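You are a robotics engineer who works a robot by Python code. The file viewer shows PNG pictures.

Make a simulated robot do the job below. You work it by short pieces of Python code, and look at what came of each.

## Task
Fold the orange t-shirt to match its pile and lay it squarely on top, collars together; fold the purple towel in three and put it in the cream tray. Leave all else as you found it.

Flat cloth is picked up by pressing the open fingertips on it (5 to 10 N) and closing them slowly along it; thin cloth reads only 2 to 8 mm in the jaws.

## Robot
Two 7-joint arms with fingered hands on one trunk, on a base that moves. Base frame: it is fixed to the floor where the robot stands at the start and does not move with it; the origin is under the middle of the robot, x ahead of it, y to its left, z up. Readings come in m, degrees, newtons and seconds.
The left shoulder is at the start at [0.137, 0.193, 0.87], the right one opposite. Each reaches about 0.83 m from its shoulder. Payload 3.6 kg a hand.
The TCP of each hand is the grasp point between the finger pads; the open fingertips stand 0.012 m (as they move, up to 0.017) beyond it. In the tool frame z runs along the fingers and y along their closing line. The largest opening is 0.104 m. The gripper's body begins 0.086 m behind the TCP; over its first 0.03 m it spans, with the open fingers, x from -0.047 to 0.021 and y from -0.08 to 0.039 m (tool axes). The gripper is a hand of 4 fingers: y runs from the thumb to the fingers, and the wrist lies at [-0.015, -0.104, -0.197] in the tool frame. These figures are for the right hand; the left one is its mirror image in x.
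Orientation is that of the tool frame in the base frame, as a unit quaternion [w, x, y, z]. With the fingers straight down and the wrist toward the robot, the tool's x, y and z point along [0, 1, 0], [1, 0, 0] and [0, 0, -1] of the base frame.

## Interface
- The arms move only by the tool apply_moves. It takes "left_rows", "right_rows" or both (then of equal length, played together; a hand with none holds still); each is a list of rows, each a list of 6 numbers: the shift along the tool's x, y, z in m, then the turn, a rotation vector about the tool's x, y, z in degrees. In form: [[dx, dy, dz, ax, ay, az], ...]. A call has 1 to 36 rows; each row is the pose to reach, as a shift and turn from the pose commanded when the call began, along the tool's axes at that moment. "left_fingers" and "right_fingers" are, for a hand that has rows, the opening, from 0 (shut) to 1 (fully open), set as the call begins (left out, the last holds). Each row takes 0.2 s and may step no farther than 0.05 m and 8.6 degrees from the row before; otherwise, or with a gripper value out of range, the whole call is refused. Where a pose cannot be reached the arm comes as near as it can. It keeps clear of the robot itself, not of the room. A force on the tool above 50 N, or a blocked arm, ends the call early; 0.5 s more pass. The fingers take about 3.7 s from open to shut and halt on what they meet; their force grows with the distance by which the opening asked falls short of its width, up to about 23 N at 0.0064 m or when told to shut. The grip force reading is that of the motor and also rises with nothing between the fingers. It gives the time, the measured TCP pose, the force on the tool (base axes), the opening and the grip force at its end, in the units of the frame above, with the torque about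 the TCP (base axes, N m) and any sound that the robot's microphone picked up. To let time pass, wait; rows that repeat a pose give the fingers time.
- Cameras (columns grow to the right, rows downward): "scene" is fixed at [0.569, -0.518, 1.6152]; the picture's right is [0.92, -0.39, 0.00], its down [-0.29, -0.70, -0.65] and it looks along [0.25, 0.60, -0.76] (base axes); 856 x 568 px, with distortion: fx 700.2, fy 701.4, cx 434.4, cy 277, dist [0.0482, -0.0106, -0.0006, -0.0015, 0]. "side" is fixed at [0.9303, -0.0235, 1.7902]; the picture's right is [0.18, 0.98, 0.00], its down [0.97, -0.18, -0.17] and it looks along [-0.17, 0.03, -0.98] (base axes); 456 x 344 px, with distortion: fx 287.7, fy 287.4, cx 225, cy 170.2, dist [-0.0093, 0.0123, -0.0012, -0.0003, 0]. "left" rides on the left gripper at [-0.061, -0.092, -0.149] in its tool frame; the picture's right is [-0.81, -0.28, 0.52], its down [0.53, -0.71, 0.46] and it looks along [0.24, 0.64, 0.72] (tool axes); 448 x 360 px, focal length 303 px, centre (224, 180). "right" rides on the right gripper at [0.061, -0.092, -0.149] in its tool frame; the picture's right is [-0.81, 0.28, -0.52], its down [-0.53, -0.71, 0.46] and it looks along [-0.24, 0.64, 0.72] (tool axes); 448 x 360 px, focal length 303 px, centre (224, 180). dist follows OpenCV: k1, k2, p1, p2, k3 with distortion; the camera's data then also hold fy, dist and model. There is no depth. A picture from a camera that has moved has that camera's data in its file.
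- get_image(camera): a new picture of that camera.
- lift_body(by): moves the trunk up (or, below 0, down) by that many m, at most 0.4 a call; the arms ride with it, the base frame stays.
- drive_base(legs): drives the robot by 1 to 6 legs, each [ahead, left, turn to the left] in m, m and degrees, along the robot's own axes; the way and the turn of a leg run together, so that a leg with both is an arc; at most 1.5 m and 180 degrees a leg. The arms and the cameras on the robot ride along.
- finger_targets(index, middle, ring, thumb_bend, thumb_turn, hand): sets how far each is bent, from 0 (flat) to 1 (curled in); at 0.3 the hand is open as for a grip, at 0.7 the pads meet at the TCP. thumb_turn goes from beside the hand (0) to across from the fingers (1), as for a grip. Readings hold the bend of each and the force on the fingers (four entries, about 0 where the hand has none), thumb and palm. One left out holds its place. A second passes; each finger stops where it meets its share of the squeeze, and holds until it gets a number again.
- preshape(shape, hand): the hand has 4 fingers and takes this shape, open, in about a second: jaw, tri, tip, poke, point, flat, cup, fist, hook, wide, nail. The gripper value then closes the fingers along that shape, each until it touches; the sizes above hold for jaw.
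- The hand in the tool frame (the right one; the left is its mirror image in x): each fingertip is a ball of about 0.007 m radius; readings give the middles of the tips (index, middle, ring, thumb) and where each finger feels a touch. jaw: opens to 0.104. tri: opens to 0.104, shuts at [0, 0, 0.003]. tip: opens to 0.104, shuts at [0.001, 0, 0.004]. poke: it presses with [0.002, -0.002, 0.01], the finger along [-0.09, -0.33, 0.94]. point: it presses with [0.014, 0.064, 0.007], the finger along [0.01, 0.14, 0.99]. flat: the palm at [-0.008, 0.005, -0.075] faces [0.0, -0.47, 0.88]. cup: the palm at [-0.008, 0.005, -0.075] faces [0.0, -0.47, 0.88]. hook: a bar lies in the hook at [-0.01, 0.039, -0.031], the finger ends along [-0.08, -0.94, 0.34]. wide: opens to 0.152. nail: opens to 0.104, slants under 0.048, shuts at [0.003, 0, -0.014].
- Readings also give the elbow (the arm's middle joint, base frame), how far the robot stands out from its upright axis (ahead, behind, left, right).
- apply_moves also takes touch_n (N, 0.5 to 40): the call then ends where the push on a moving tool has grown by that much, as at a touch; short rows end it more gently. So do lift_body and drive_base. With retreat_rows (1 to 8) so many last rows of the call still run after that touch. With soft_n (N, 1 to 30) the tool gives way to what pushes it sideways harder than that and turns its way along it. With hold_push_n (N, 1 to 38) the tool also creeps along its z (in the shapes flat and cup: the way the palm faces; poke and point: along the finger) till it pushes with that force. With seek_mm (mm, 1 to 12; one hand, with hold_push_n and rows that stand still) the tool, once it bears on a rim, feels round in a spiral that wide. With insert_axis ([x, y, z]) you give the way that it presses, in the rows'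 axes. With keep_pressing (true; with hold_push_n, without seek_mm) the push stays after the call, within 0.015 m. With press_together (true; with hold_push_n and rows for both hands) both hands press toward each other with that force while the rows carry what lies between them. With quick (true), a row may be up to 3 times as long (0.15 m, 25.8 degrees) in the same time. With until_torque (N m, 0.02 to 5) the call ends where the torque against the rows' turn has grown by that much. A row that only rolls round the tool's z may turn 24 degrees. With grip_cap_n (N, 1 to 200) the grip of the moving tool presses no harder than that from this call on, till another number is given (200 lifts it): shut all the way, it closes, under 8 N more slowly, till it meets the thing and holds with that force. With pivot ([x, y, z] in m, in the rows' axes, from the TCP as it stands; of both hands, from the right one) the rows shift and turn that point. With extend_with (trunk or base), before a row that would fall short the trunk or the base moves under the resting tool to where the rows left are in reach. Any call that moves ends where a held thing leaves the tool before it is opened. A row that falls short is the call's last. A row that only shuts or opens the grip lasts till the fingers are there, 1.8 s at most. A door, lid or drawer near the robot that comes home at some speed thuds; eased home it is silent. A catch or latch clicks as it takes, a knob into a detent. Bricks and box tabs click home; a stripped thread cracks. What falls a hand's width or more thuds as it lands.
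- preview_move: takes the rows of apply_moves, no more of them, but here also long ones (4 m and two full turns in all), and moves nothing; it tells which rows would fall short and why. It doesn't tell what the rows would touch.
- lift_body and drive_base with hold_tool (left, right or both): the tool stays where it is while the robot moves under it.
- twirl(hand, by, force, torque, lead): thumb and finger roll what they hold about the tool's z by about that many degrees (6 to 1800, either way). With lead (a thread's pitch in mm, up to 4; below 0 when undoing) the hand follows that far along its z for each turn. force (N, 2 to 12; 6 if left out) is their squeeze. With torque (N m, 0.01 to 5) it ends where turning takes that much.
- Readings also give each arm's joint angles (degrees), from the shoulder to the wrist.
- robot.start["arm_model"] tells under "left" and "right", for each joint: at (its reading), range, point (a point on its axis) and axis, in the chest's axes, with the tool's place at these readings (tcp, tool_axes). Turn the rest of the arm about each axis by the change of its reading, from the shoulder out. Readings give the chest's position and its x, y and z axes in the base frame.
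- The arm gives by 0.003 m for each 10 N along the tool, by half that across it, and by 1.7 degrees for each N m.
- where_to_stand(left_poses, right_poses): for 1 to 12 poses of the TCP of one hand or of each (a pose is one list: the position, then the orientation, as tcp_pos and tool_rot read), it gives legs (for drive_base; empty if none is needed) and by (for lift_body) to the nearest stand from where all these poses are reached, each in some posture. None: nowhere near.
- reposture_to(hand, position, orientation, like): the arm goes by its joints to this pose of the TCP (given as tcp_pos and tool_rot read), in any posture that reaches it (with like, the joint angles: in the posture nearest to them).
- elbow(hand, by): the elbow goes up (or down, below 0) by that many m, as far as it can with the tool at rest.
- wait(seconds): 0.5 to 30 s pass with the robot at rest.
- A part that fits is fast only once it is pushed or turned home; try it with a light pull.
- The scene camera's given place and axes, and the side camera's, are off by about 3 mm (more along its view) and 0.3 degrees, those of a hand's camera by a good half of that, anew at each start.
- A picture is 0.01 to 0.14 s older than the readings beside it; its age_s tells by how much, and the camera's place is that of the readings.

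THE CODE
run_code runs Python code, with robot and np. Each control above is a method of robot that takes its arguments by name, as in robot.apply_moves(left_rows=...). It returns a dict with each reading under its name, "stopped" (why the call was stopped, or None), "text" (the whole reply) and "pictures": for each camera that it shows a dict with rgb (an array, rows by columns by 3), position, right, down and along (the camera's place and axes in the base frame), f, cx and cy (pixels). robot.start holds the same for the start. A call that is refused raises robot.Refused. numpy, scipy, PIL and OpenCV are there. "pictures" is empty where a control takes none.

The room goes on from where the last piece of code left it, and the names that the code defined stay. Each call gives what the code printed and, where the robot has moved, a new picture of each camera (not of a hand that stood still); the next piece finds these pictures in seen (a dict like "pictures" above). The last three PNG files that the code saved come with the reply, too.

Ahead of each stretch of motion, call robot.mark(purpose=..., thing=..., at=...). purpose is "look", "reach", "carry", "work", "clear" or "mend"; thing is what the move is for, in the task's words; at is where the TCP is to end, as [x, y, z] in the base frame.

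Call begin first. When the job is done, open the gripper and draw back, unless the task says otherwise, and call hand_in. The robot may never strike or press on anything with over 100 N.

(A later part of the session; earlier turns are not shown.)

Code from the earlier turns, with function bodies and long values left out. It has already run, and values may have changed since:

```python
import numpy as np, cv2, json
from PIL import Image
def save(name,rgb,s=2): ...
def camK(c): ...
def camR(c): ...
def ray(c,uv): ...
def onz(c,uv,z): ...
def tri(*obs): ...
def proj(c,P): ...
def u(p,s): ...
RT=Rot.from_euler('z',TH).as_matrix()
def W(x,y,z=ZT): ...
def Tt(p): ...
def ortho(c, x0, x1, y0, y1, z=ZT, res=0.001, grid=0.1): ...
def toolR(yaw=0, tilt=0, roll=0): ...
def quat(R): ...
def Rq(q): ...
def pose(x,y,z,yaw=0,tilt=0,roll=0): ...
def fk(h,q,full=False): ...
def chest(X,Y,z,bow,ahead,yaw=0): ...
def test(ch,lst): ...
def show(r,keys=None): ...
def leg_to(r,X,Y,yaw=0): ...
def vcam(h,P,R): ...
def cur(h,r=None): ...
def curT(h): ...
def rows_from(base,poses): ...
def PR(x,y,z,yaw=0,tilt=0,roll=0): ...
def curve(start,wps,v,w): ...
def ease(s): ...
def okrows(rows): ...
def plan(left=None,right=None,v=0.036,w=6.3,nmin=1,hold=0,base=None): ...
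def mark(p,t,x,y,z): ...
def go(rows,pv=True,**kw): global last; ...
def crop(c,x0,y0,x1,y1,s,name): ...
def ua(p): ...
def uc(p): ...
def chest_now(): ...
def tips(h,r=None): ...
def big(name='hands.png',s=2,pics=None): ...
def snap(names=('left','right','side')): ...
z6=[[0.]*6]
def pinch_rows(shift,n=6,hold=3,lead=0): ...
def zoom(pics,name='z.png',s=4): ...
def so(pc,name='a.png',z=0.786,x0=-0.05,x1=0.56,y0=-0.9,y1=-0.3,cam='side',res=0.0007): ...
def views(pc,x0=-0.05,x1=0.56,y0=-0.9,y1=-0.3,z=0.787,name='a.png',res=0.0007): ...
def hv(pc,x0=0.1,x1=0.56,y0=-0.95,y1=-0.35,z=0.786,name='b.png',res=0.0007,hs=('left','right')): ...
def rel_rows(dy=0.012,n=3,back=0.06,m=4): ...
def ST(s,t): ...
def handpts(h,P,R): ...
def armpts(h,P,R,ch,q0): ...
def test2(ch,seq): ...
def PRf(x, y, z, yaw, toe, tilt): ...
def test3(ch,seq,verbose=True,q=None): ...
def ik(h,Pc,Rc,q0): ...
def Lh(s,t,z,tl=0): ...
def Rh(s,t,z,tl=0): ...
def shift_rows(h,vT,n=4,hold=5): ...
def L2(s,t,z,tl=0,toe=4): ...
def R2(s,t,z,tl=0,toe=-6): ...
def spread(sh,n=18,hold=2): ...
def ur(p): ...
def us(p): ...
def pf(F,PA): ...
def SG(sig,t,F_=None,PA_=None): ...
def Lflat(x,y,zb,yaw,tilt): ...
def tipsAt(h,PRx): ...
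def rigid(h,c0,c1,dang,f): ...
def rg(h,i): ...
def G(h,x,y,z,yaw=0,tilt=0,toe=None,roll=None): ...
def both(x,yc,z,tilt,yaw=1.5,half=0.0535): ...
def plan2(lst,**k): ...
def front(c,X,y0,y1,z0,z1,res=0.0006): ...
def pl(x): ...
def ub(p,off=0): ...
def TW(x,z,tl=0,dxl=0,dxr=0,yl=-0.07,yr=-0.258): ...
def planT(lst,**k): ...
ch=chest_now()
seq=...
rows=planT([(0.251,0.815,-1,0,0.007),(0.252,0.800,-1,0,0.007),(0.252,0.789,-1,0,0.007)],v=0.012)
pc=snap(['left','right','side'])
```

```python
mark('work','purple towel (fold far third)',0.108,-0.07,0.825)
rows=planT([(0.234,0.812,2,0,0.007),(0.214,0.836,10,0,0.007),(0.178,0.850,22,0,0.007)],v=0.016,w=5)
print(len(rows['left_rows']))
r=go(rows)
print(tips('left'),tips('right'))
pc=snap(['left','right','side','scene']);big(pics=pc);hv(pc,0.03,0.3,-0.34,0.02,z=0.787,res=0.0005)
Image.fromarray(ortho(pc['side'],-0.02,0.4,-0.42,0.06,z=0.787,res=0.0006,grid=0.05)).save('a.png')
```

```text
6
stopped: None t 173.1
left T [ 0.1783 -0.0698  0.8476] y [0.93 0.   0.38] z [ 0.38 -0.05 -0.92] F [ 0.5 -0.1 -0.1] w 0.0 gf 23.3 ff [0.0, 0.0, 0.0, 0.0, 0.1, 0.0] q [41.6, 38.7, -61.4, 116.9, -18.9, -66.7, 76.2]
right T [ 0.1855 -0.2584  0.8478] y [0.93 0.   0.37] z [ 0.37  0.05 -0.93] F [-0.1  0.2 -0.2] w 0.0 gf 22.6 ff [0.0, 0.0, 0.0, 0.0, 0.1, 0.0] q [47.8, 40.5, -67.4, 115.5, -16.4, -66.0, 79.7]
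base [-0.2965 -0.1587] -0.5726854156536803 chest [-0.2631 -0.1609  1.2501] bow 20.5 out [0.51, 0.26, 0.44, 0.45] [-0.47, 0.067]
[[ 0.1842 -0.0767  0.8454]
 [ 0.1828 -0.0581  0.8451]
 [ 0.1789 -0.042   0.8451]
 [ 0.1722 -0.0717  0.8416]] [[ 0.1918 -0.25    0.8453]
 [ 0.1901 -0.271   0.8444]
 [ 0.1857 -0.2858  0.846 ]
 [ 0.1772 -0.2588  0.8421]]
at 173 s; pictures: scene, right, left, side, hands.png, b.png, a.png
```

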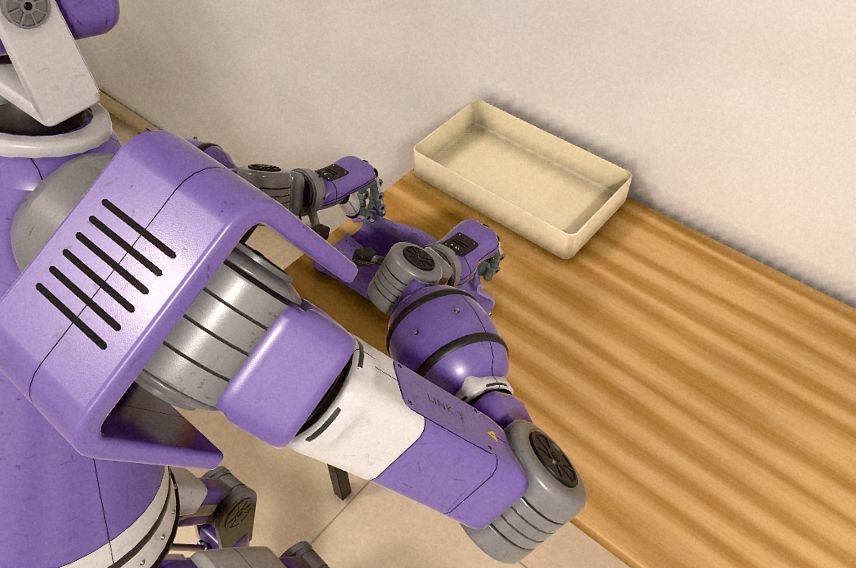

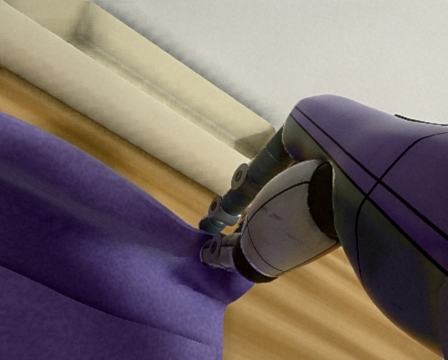

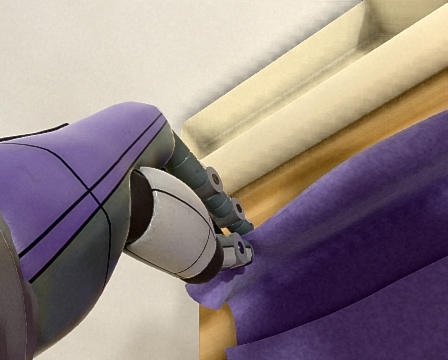

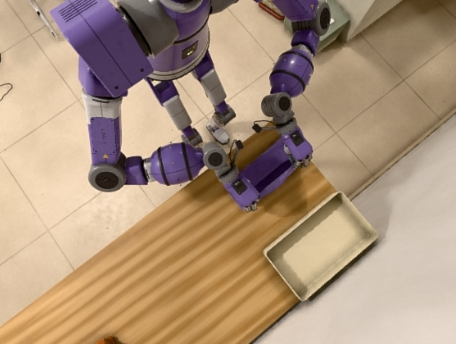

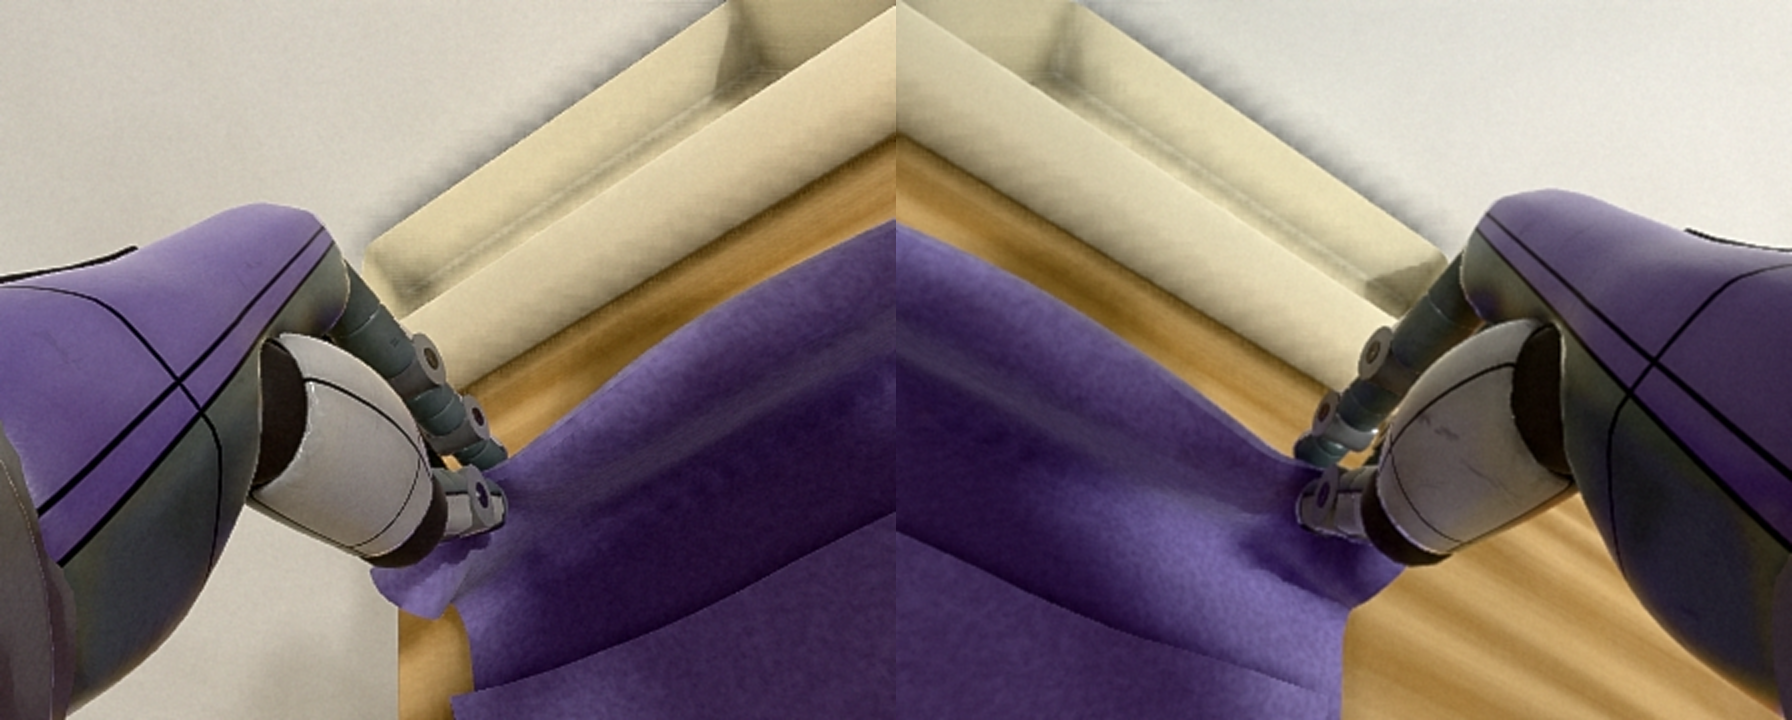

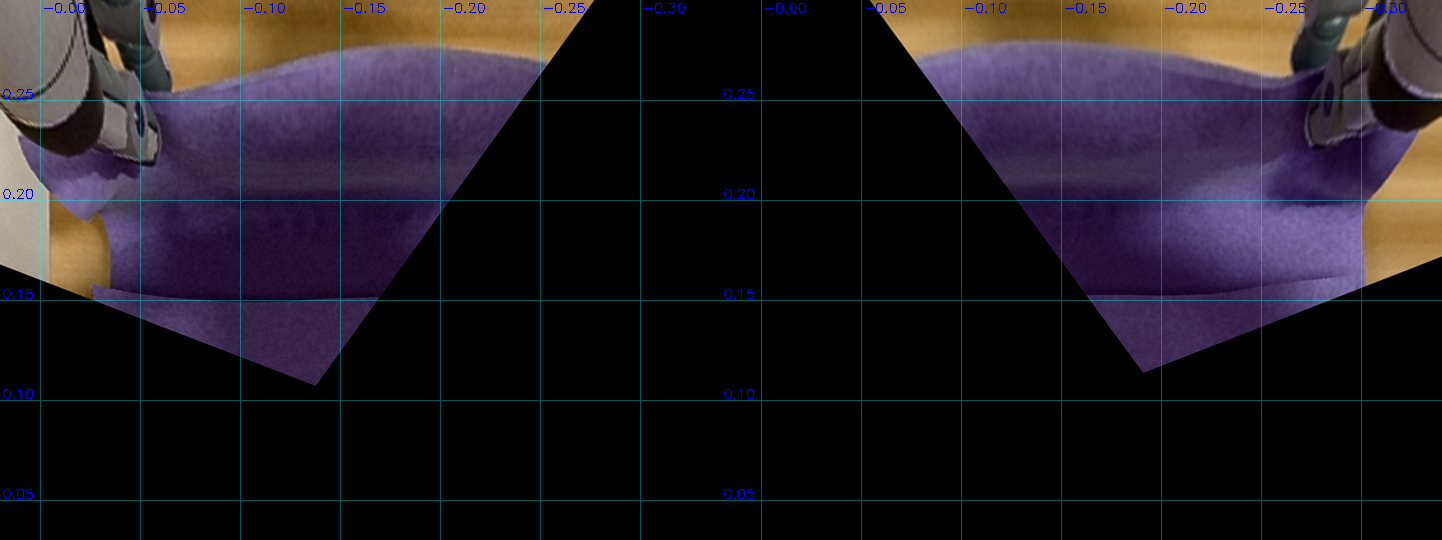

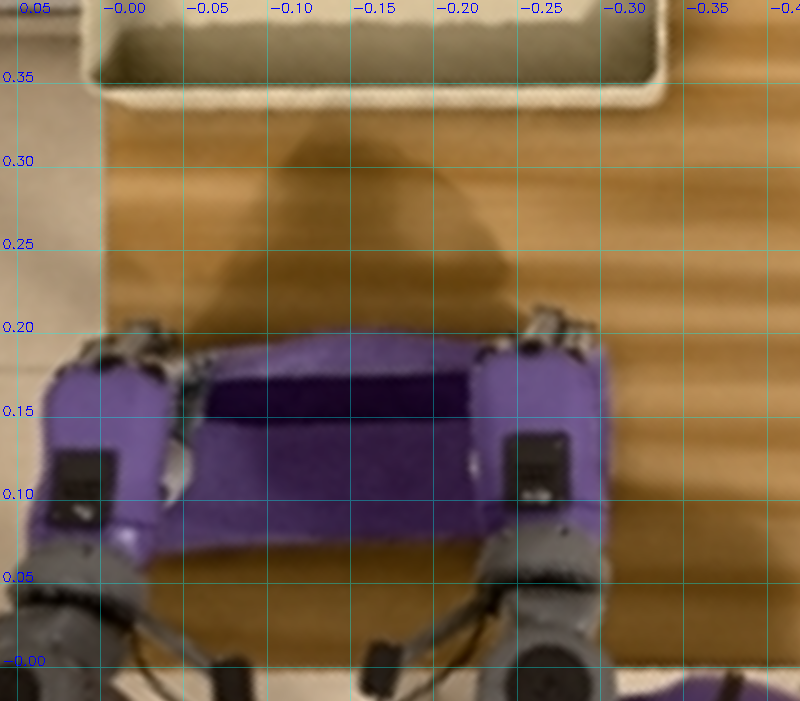

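```python
print(test3(chest_now(),[TW(0.15,0.846,33,0,0.007),TW(0.125,0.837,44,0,0.007),TW(0.107,0.826,52,0,0.007),TW(0.067,0.872,52,0,0.007)]))
rows=planT([(0.15,0.846,33,0,0.007),(0.125,0.837,44,0,0.007),(0.107,0.826,52,0,0.007)],v=0.016,w=5.5)
print(len(rows['left_rows']))
r=go(rows)
print(tips('left'),tips('right'))
pc=snap(['left','right','side','scene']);big(pics=pc)
Image.fromarray(ortho(pc['side'],-0.02,0.4,-0.42,0.06,z=0.79,res=0.0006,grid=0.05)).save('a.png')
hv(pc,0.03,0.3,-0.34,0.02,z=0.787,res=0.0005)
```

```text
L [ 23.  35. -52. 118. -42. -58.  78.] 0.000 26 R [ 28.  37. -55. 117. -41. -58.  81.] 0.000 27 clear 0.038 (7, 7)
L [ 11.  31. -47. 113. -70. -49.  93.] 0.000 31 R [ 13.  32. -48. 112. -69. -49.  93.] 0.000 32 clear 0.038 (7, 7)
L [ 11.  32. -52. 106. -89. -54. 110.] 0.000 38 R [ 12.  32. -52. 105. -88. -53. 110.] 0.000 39 clear 0.038 (7, 7)
L [  3.  35. -50. 120. -88. -55. 101.] 0.000 24 R [  4.  35. -50. 119. -87. -54. 101.] 0.000 25 clear 0.038 (7, 7)
[ 0.    24.461  0.038]
6
stopped: None t 174.8
left T [ 0.1065 -0.0694  0.826 ] y [ 0.62 -0.    0.78] z [ 0.78 -0.05 -0.62] F [ 0.3  0.1 -0.1] w 0.0 gf 23.1 ff [0.0, 0.1, 0.0, 0.0, 0.0, 0.0] q [23.1, 37.6, -68.7, 106.5, -80.6, -66.3, 110.6]
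right T [ 0.1137 -0.2583  0.8253] y [ 0.62 -0.    0.79] z [ 0.79  0.06 -0.61] F [0. 0. 0.] w 0.0 gf 23.3 ff [0.0, 0.1, 0.1, 0.1, 0.0, 0.1] q [28.8, 38.9, -74.5, 105.4, -77.9, -68.8, 112.8]
base [-0.2965 -0.1587] -0.5726854156536803 chest [-0.2629 -0.1609  1.2499] bow 20.5 out [0.43, 0.26, 0.43, 0.44] [-0.47, 0.067]
[[ 0.1127 -0.0763  0.827 ]
 [ 0.1118 -0.0577  0.8261]
 [ 0.1085 -0.0416  0.8242]
 [ 0.1041 -0.0712  0.8178]] [[ 0.1203 -0.2498  0.8264]
 [ 0.1195 -0.2708  0.8246]
 [ 0.115  -0.2856  0.8236]
 [ 0.1109 -0.2579  0.8167]]
at 175 s; pictures: scene, right, left, side, hands.png, a.png, b.png
```

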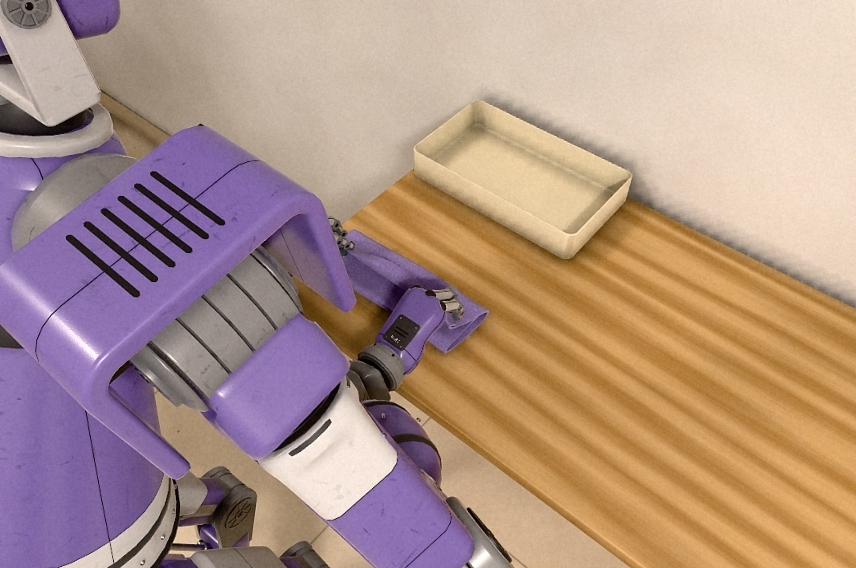

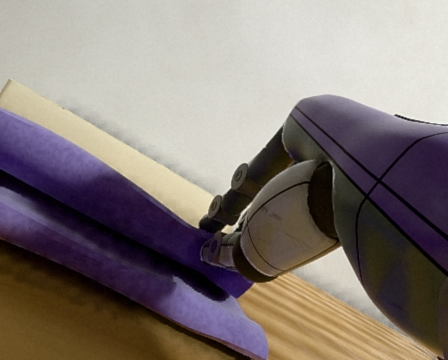

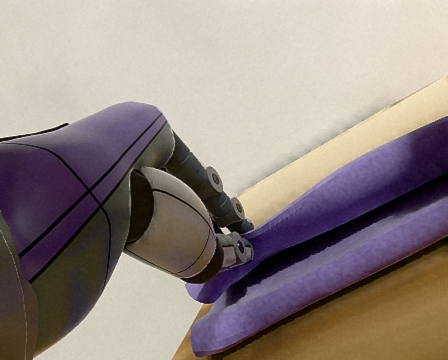

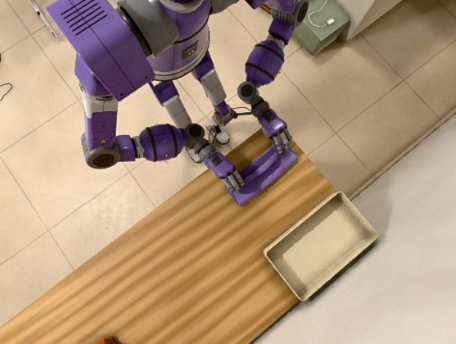

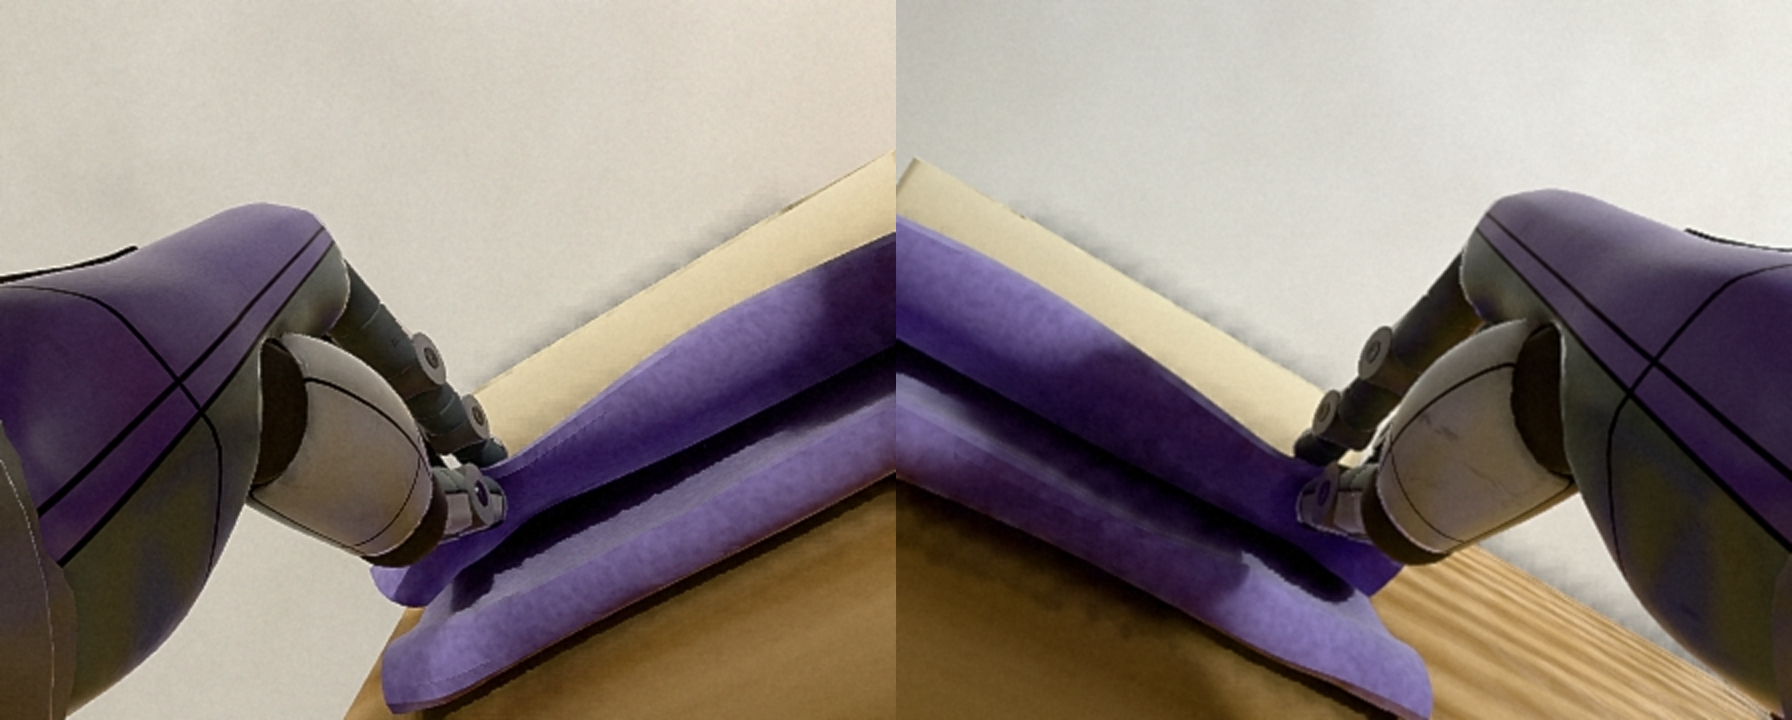

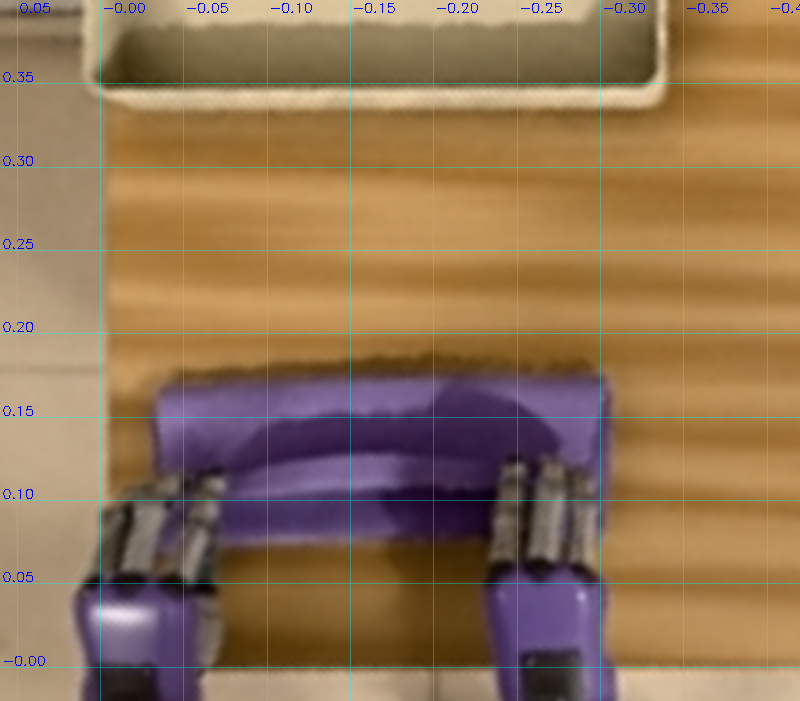

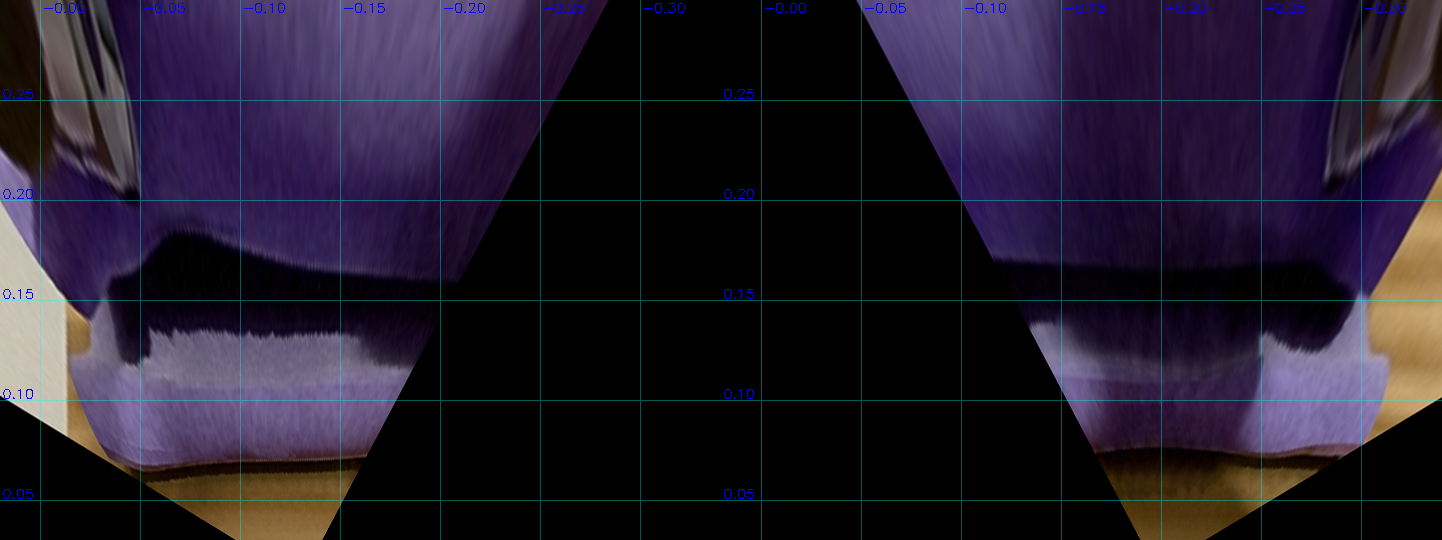

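```python
for n in pc: print(n,Tt(np.array(pc[n]['position'])))
```

```text
left [-0.0698 -0.1219  0.8483]
right [-0.0626 -0.2058  0.8462]
side [ 0.1817 -0.3742  1.7902]
scene [-0.3669 -0.6463  1.6152]
at 175 s; pictures: none, as the robot has not moved
```

```python
def rayT(c,uv):
    o,v=ray(c,uv);return Tt(o),RT.T@v
def atX(c,uv,X):
    o,v=rayT(c,uv);return o+v*(X-o[0])/v[0]
L=pc['left'];Rr=pc['right']
for nm,c,uvs in (('L edge',L,[(447,117),(400,138),(350,163),(300,202)]),('L bottom of lip',L,[(447,174),(380,208)]),('L fold top',L,[(447,200),(380,235)]),('L fold bottom',L,[(447,237),(380,270)]),('R edge',Rr,[(0,108),(50,131),(100,165),(150,197)])):
    for uv in uvs:
        print(nm,uv,[np.round(atX(c,uv,X),3).tolist() for X in (0.075,0.105,0.125)])
ims=[front(L,0.115,-0.32,0.0,0.77,0.87,res=0.0003),front(Rr,0.115,-0.32,0.0,0.77,0.87,res=0.0003)]
Image.fromarray(np.vstack(ims)).save('b.png')
crop(pc['scene'],320,200,520,370,5,'c.png')
Image.fromarray(ortho(pc['side'],0.03,0.22,-0.33,0.0,z=0.83,res=0.0003,grid=0.05)).save('a.png')
```

```text
L edge (447, 117) [[0.075, -0.188, 0.83], [0.105, -0.202, 0.826], [0.125, -0.211, 0.823]]
L edge (400, 138) [[0.075, -0.169, 0.832], [0.105, -0.178, 0.828], [0.125, -0.185, 0.826]]
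L edge (350, 163) [[0.075, -0.146, 0.833], [0.105, -0.151, 0.83], [0.125, -0.154, 0.828]]
L edge (300, 202) [[0.075, -0.118, 0.829], [0.105, -0.117, 0.825], [0.125, -0.116, 0.822]]
L bottom of lip (447, 174) [[0.075, -0.176, 0.809], [0.105, -0.188, 0.8], [0.125, -0.195, 0.795]]
L bottom of lip (380, 208) [[0.075, -0.146, 0.809], [0.105, -0.151, 0.801], [0.125, -0.155, 0.796]]
L fold top (447, 200) [[0.075, -0.171, 0.799], [0.105, -0.181, 0.789], [0.125, -0.188, 0.782]]
L fold top (380, 235) [[0.075, -0.14, 0.799], [0.105, -0.144, 0.788], [0.125, -0.147, 0.781]]
L fold bottom (447, 237) [[0.075, -0.163, 0.785], [0.105, -0.172, 0.772], [0.125, -0.178, 0.763]]
L fold bottom (380, 270) [[0.075, -0.132, 0.785], [0.105, -0.135, 0.772], [0.125, -0.136, 0.763]]
R edge (0, 108) [[0.075, -0.141, 0.832], [0.105, -0.127, 0.829], [0.125, -0.118, 0.827]]
R edge (50, 131) [[0.075, -0.161, 0.834], [0.105, -0.151, 0.832], [0.125, -0.145, 0.83]]
R edge (100, 165) [[0.075, -0.185, 0.832], [0.105, -0.18, 0.829], [0.125, -0.177, 0.827]]
R edge (150, 197) [[0.075, -0.209, 0.83], [0.105, -0.21, 0.827], [0.125, -0.211, 0.825]]
at 175 s; pictures: b.png, c.png, a.png
```

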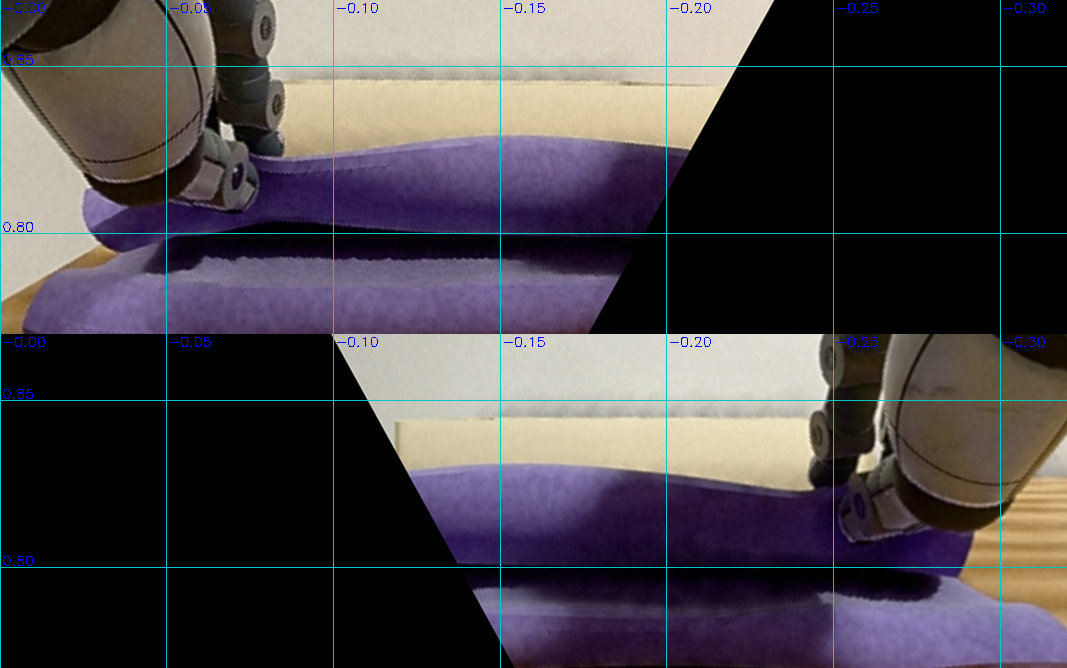

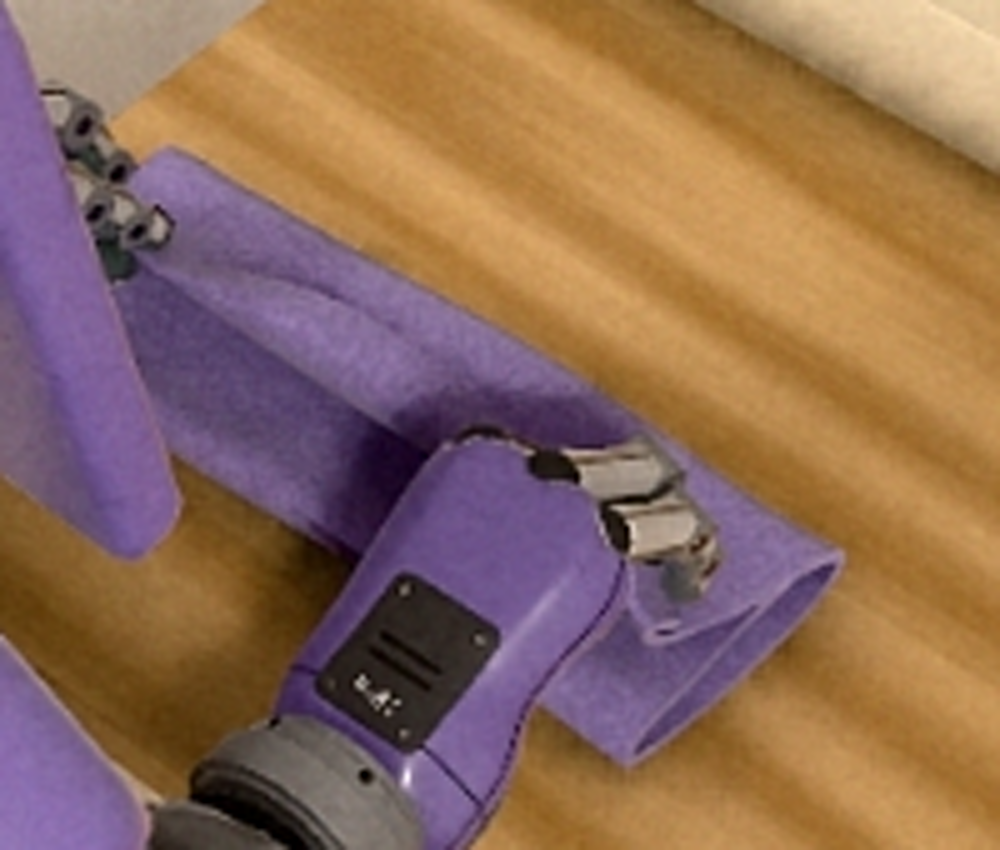

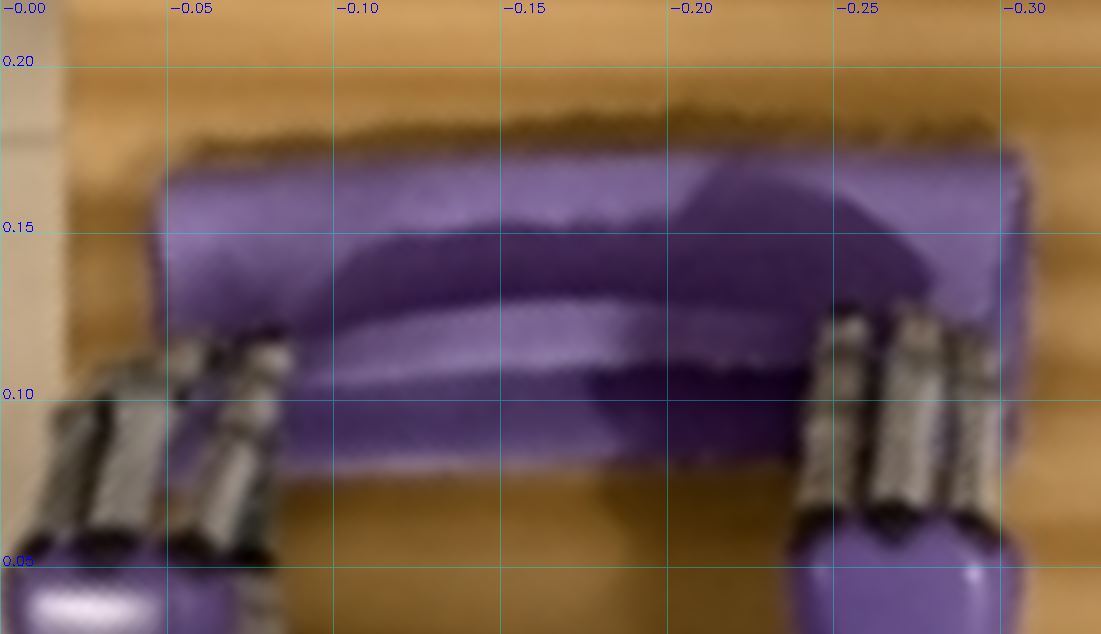

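```python
mark('clear','purple towel',0.052,-0.07,0.872)
rr=rel_rows(0.012,3,0.06,5)
rr=rr[:4]+[rr[3]]+rr[4:]
r=go(dict(left_rows=rr,right_rows=rr),left_fingers=0.31,right_fingers=0.31)
print(tips('left'),tips('right'))
pc=snap(['left','right','side','scene']);big(pics=pc)
Image.fromarray(ortho(pc['side'],-0.02,0.26,-0.36,0.02,z=0.795,res=0.0004,grid=0.05)).save('a.png')
crop(pc['scene'],320,200,520,370,5,'c.png')
```

```text
stopped: None t 177.2
left T [ 0.0671 -0.066   0.8723] y [ 0.62 -0.    0.78] z [ 0.78 -0.05 -0.62] F [ 0.2  0.4 -0.2] w 0.0322 gf 0.1 ff [0.0, 0.1, 0.0, 0.1, 0.0, 0.0] q [17.8, 42.5, -68.5, 120.1, -80.7, -69.7, 102.9]
right T [ 0.0735 -0.2614  0.8718] y [ 0.62 -0.    0.79] z [ 0.79  0.06 -0.62] F [-0.2 -0.6  0.1] w 0.0332 gf 0.0 ff [0.1, 0.0, 0.0, 0.0, 0.0, 0.1] q [25.1, 44.3, -75.6, 119.4, -77.8, -73.2, 105.1]
base [-0.2965 -0.1587] -0.5726854156536803 chest [-0.2633 -0.1609  1.2502] bow 20.5 out [0.4, 0.26, 0.45, 0.46] [-0.47, 0.067]
[[ 0.0839 -0.0722  0.8879]
 [ 0.0859 -0.0551  0.8888]
 [ 0.0828 -0.0379  0.8903]
 [ 0.0543 -0.0661  0.8509]] [[ 0.0908 -0.2548  0.889 ]
 [ 0.0909 -0.2721  0.888 ]
 [ 0.0889 -0.289   0.889 ]
 [ 0.0608 -0.261   0.8498]]
at 177 s; pictures: scene, right, left, side, hands.png, a.png, c.png
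```

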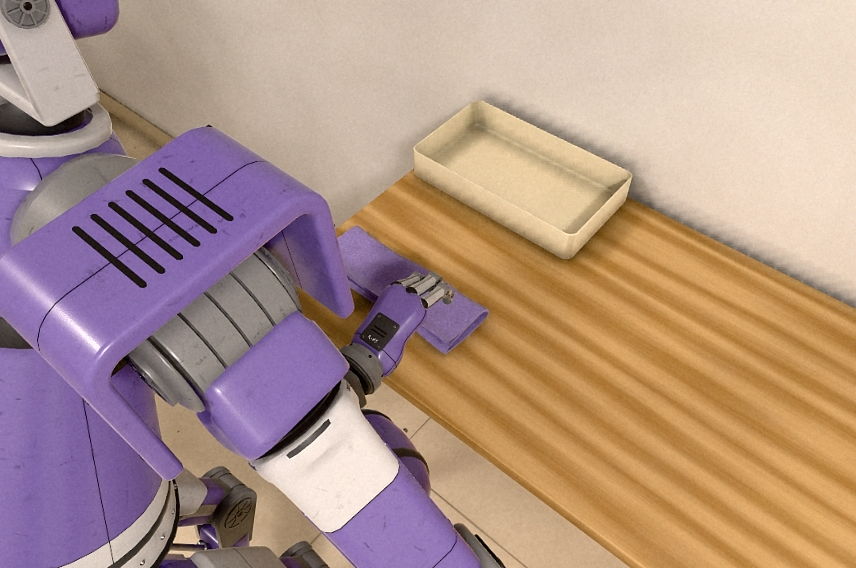

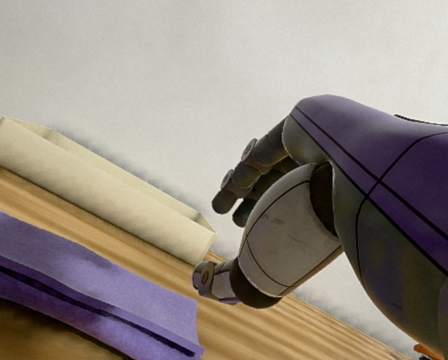

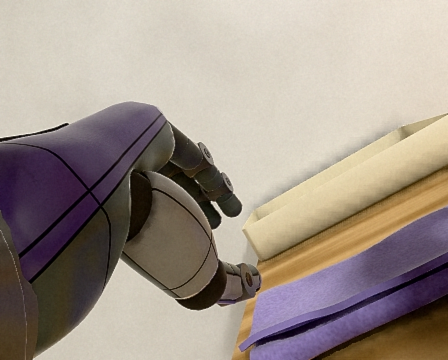

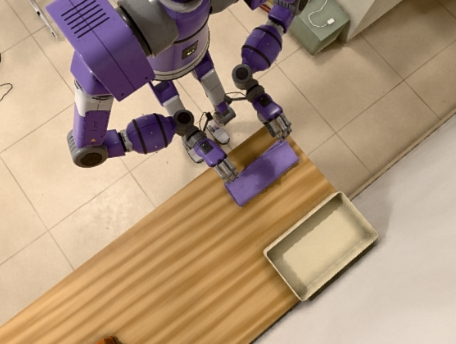

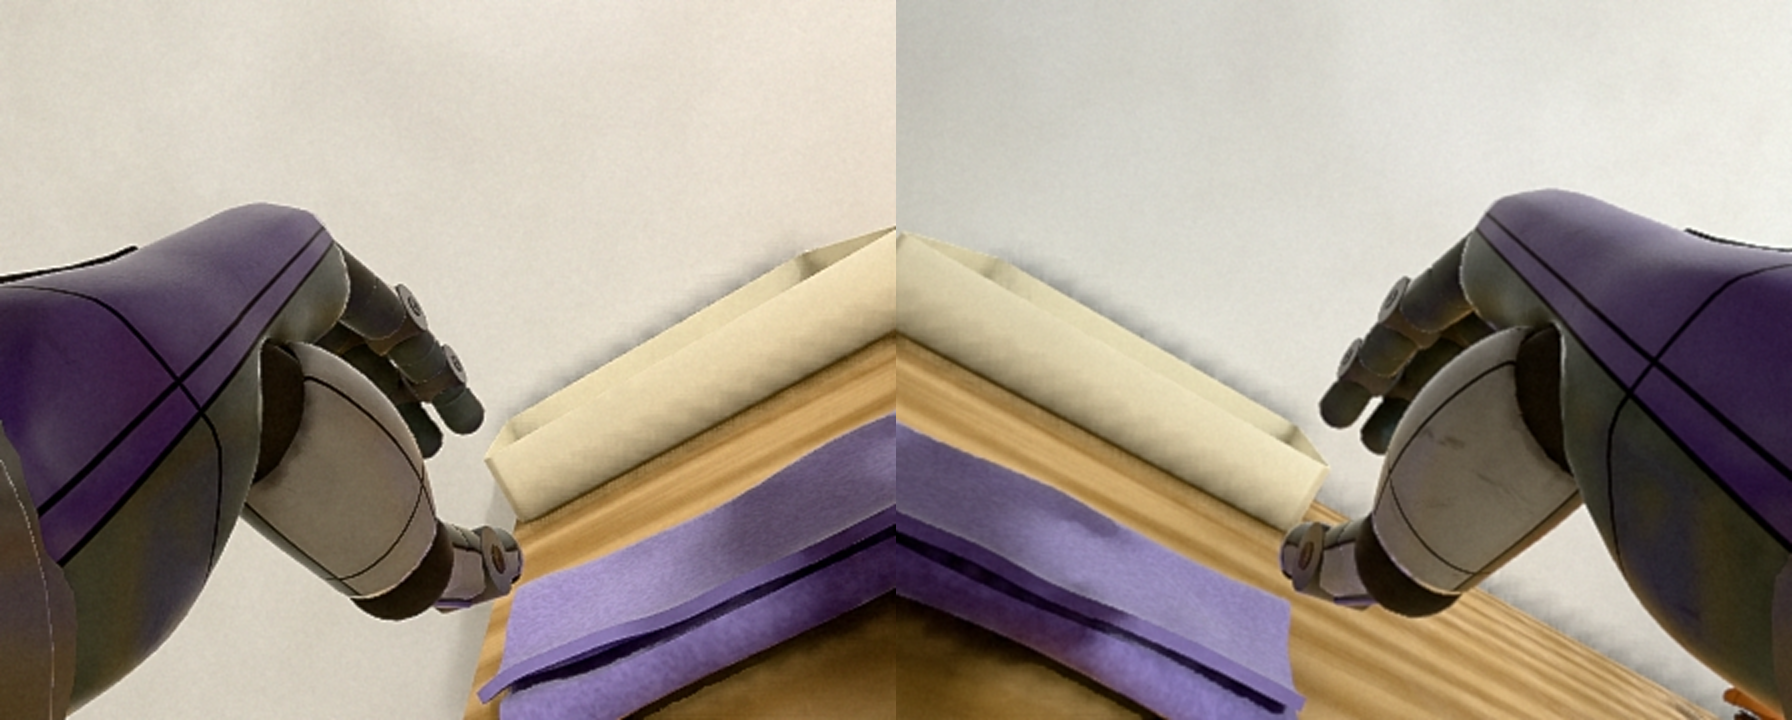

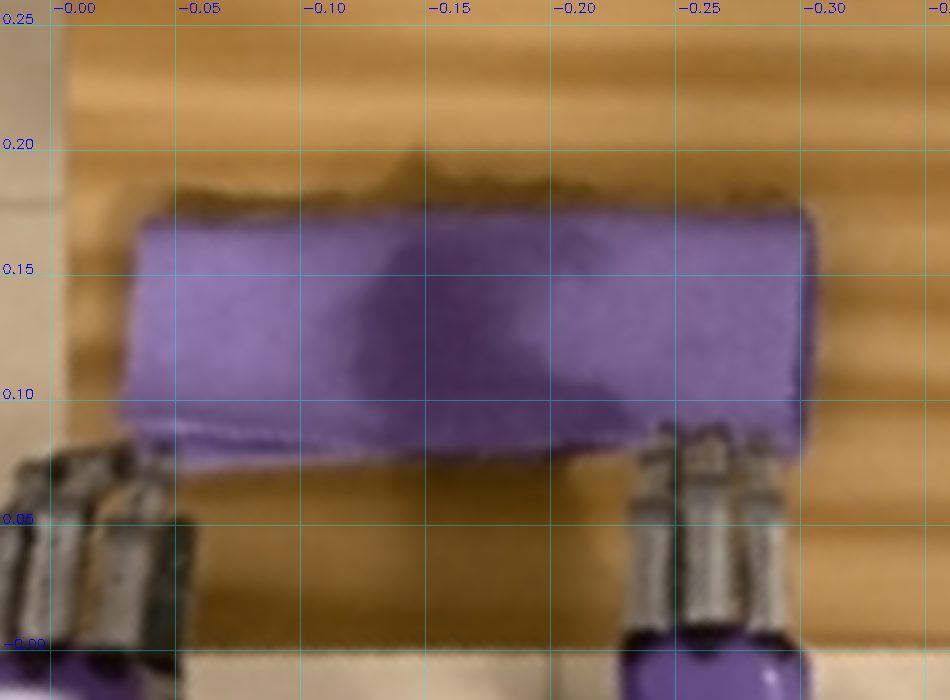

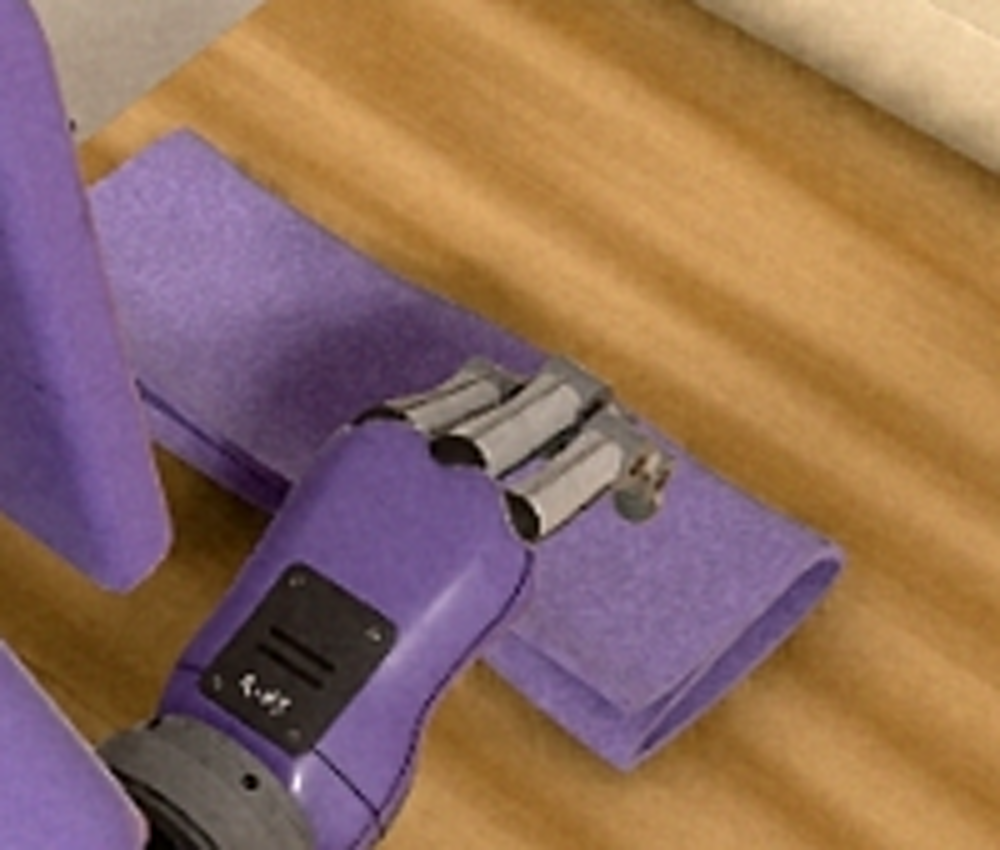

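```python
def TC(x,z,tl=0,yc=-0.166,dx=0.005,hs=0.085,toe=6,roll=3): return G('left',x,yc+hs,z,0,tl,toe,roll),G('right',x+dx,yc-hs,z,0,tl,toe,roll)
def planC(lst,**k):
    b=[TC(*a) for a in lst];return plan(left=[x[0] for x in b],right=[x[1] for x in b],**k)
seq=[TC(0.087,0.84,5),TC(0.087,0.797,5),TC(0.11,0.86,5),TC(0.17,0.95,5),TC(0.25,0.975,5),TC(0.35,0.975,5,-0.174,0),TC(0.445,0.96,5,-0.174,0),TC(0.45,0.87,5,-0.174,0),TC(0.43,0.83,5,-0.174,0),TC(0.405,0.80,3,-0.174,0),TC(0.405,0.90,3,-0.174,0)]
print('now');print(test3(chest_now(),seq))
for X in (-0.25,-0.225):
    print(X);print(test3(chest(X,-0.165,1.249,20.6,0.032),seq))
```

```text
now
L [ 36.  40. -57. 129.  -2. -77.  63.] 0.000 15 R [ 41.  43. -62. 128.   1. -75.  67.] 0.000 16 clear 0.040 (7, 7)
L [ 27.  36. -51. 122.  -6. -69.  58.] 0.000 22 R [ 32.  39. -56. 121.  -4. -68.  62.] 0.000 23 clear 0.040 (7, 7)
L [ 35.  36. -50. 128.   2. -79.  56.] 0.000 16 R [ 40.  40. -54. 127.   5. -77.  59.] 0.000 17 clear 0.040 (7, 7)
L [ 65.  41. -61. 127.  23. -85.  64.] 0.000 17 R [ 71.  44. -67. 125.  26. -81.  67.] 0.000 19 clear 0.040 (7, 7)
L [ 84.  40. -72. 110.  35. -75.  64.] 0.000 34 R [ 85.  40. -73. 109.  36. -73.  63.] 0.000 35 clear 0.040 (7, 7)
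L [ 89.  28. -71.  83.  40. -64.  51.] 0.000 51 R [ 88.  31. -71.  83.  42. -63.  49.] 0.000 52 clear 0.040 (7, 7)
L [ 94.  10. -68.  40.  48. -50.  29.] 0.000 33 R [ 93.  12. -67.  40.  50. -49.  25.] 0.000 35 clear 0.040 (7, 7)
L [ 90.  -2. -64.  12.  53. -32.  13.] 0.006 10 R [ 90.  -1. -63.  12.  56. -32.   8.] 0.006 10 clear 0.040 (7, 7)
L [ 85.  -2. -65.  13.  51. -29.  15.] 0.002 11 R [ 85.  -0. -64.  13.  54. -29.  10.] 0.002 11 clear 0.040 (7, 7)
L [ 81.   4. -68.  25.  44. -32.  26.] 0.000 23 R [ 80.   5. -66.  25.  47. -32.  21.] 0.000 23 clear 0.040 (7, 7)
L [ 85.  15. -67.  53.  41. -51.  36.] 0.000 38 R [ 84.  17. -66.  53.  42. -50.  33.] 0.000 40 clear 0.040 (7, 7)
[0.006 9.72  0.04 ]
-0.25
L [ 25.  40. -53. 135.  -8. -78.  60.] 0.000  9 R [ 30.  43. -58. 135.  -7. -78.  64.] 0.000  9 clear 0.040 (7, 7)
L [ 16.  35. -46. 128. -12. -69.  54.] 0.000 16 R [ 19.  37. -50. 127. -11. -69.  58.] 0.000 17 clear 0.040 (7, 7)
L [ 20.  31. -40. 135.  -5. -80.  46.] 0.000  9 R [ 23.  34. -43. 135.  -3. -80.  49.] 0.000  9 clear 0.040 (7, 7)
L [ 49.  37. -47. 136.  16. -93.  56.] 0.000  8 R [ 60.  43. -59. 135.  20. -89.  65.] 0.000  9 clear 0.040 (7, 7)
L [ 78.  42. -68. 121.  32. -81.  66.] 0.000 23 R [ 82.  43. -73. 120.  33. -78.  68.] 0.000 24 clear 0.040 (7, 7)
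L [ 87.  34. -72.  96.  38. -69.  58.] 0.000 46 R [ 88.  36. -73.  97.  39. -67.  57.] 0.000 47 clear 0.040 (7, 7)
L [ 90.  20. -69.  64.  43. -57.  41.] 0.000 43 R [ 89.  23. -69.  65.  44. -56.  40.] 0.000 46 clear 0.040 (7, 7)
L [ 82.  14. -68.  50.  38. -45.  38.] 0.000 37 R [ 82.  17. -67.  52.  39. -45.  36.] 0.000 40 clear 0.040 (7, 7)
L [ 77.  15. -67.  53.  32. -43.  41.] 0.000 38 R [ 76.  17. -65.  54.  33. -43.  39.] 0.000 40 clear 0.040 (7, 7)
L [ 73.  16. -66.  55.  30. -44.  42.] 0.000 39 R [ 72.  18. -64.  57.  31. -44.  40.] 0.000 41 clear 0.040 (7, 7)
L [ 80.  23. -66.  72.  35. -58.  44.] 0.000 46 R [ 79.  25. -64.  72.  36. -58.  42.] 0.000 48 clear 0.040 (7, 7)
[0.   8.34 0.04]
-0.225
L [ 18.  39. -51. 138. -13. -78.  58.] 0.000  6 R [ 23.  42. -55. 138. -11. -79.  62.] 0.000  6 clear 0.040 (7, 7)
L [  9.  34. -44. 131. -16. -68.  53.] 0.000 13 R [ 12.  36. -47. 130. -15. -69.  56.] 0.000 14 clear 0.040 (7, 7)
L [ 12.  28. -36. 139.  -9. -80.  41.] 0.000  5 R [ 14.  30. -38. 138.  -7. -80.  43.] 0.000  6 clear 0.040 (7, 7)
L [ 46.  38. -48. 140.  14. -96.  57.] 0.000  4 R [ 45.  37. -46. 140.  14. -95.  55.] 0.000  4 clear 0.040 (7, 7)
L [ 79.  44. -71. 126.  31. -82.  70.] 0.000 18 R [ 78.  44. -69. 125.  31. -82.  69.] 0.000 19 clear 0.040 (7, 7)
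L [ 87.  36. -74. 103.  37. -71.  62.] 0.000 41 R [ 86.  39. -73. 103.  38. -70.  60.] 0.000 41 clear 0.040 (7, 7)
L [ 89.  25. -71.  74.  41. -60.  47.] 0.000 48 R [ 88.  27. -70.  74.  42. -59.  45.] 0.000 50 clear 0.040 (7, 7)
L [ 80.  19. -68.  62.  34. -50.  44.] 0.000 42 R [ 79.  21. -67.  63.  35. -49.  42.] 0.000 44 clear 0.040 (7, 7)
L [ 74.  19. -66.  63.  28. -48.  46.] 0.000 42 R [ 73.  22. -65.  64.  29. -47.  44.] 0.000 45 clear 0.040 (7, 7)
L [ 69.  20. -65.  65.  26. -48.  46.] 0.000 43 R [ 69.  22. -63.  66.  27. -47.  44.] 0.000 45 clear 0.040 (7, 7)
L [ 78.  26. -66.  80.  33. -61.  48.] 0.000 49 R [ 77.  28. -64.  81.  34. -61.  46.] 0.000 51 clear 0.040 (7, 7)
[0.    3.647 0.04 ]
at 177 s; pictures: none, as the robot has not moved
```

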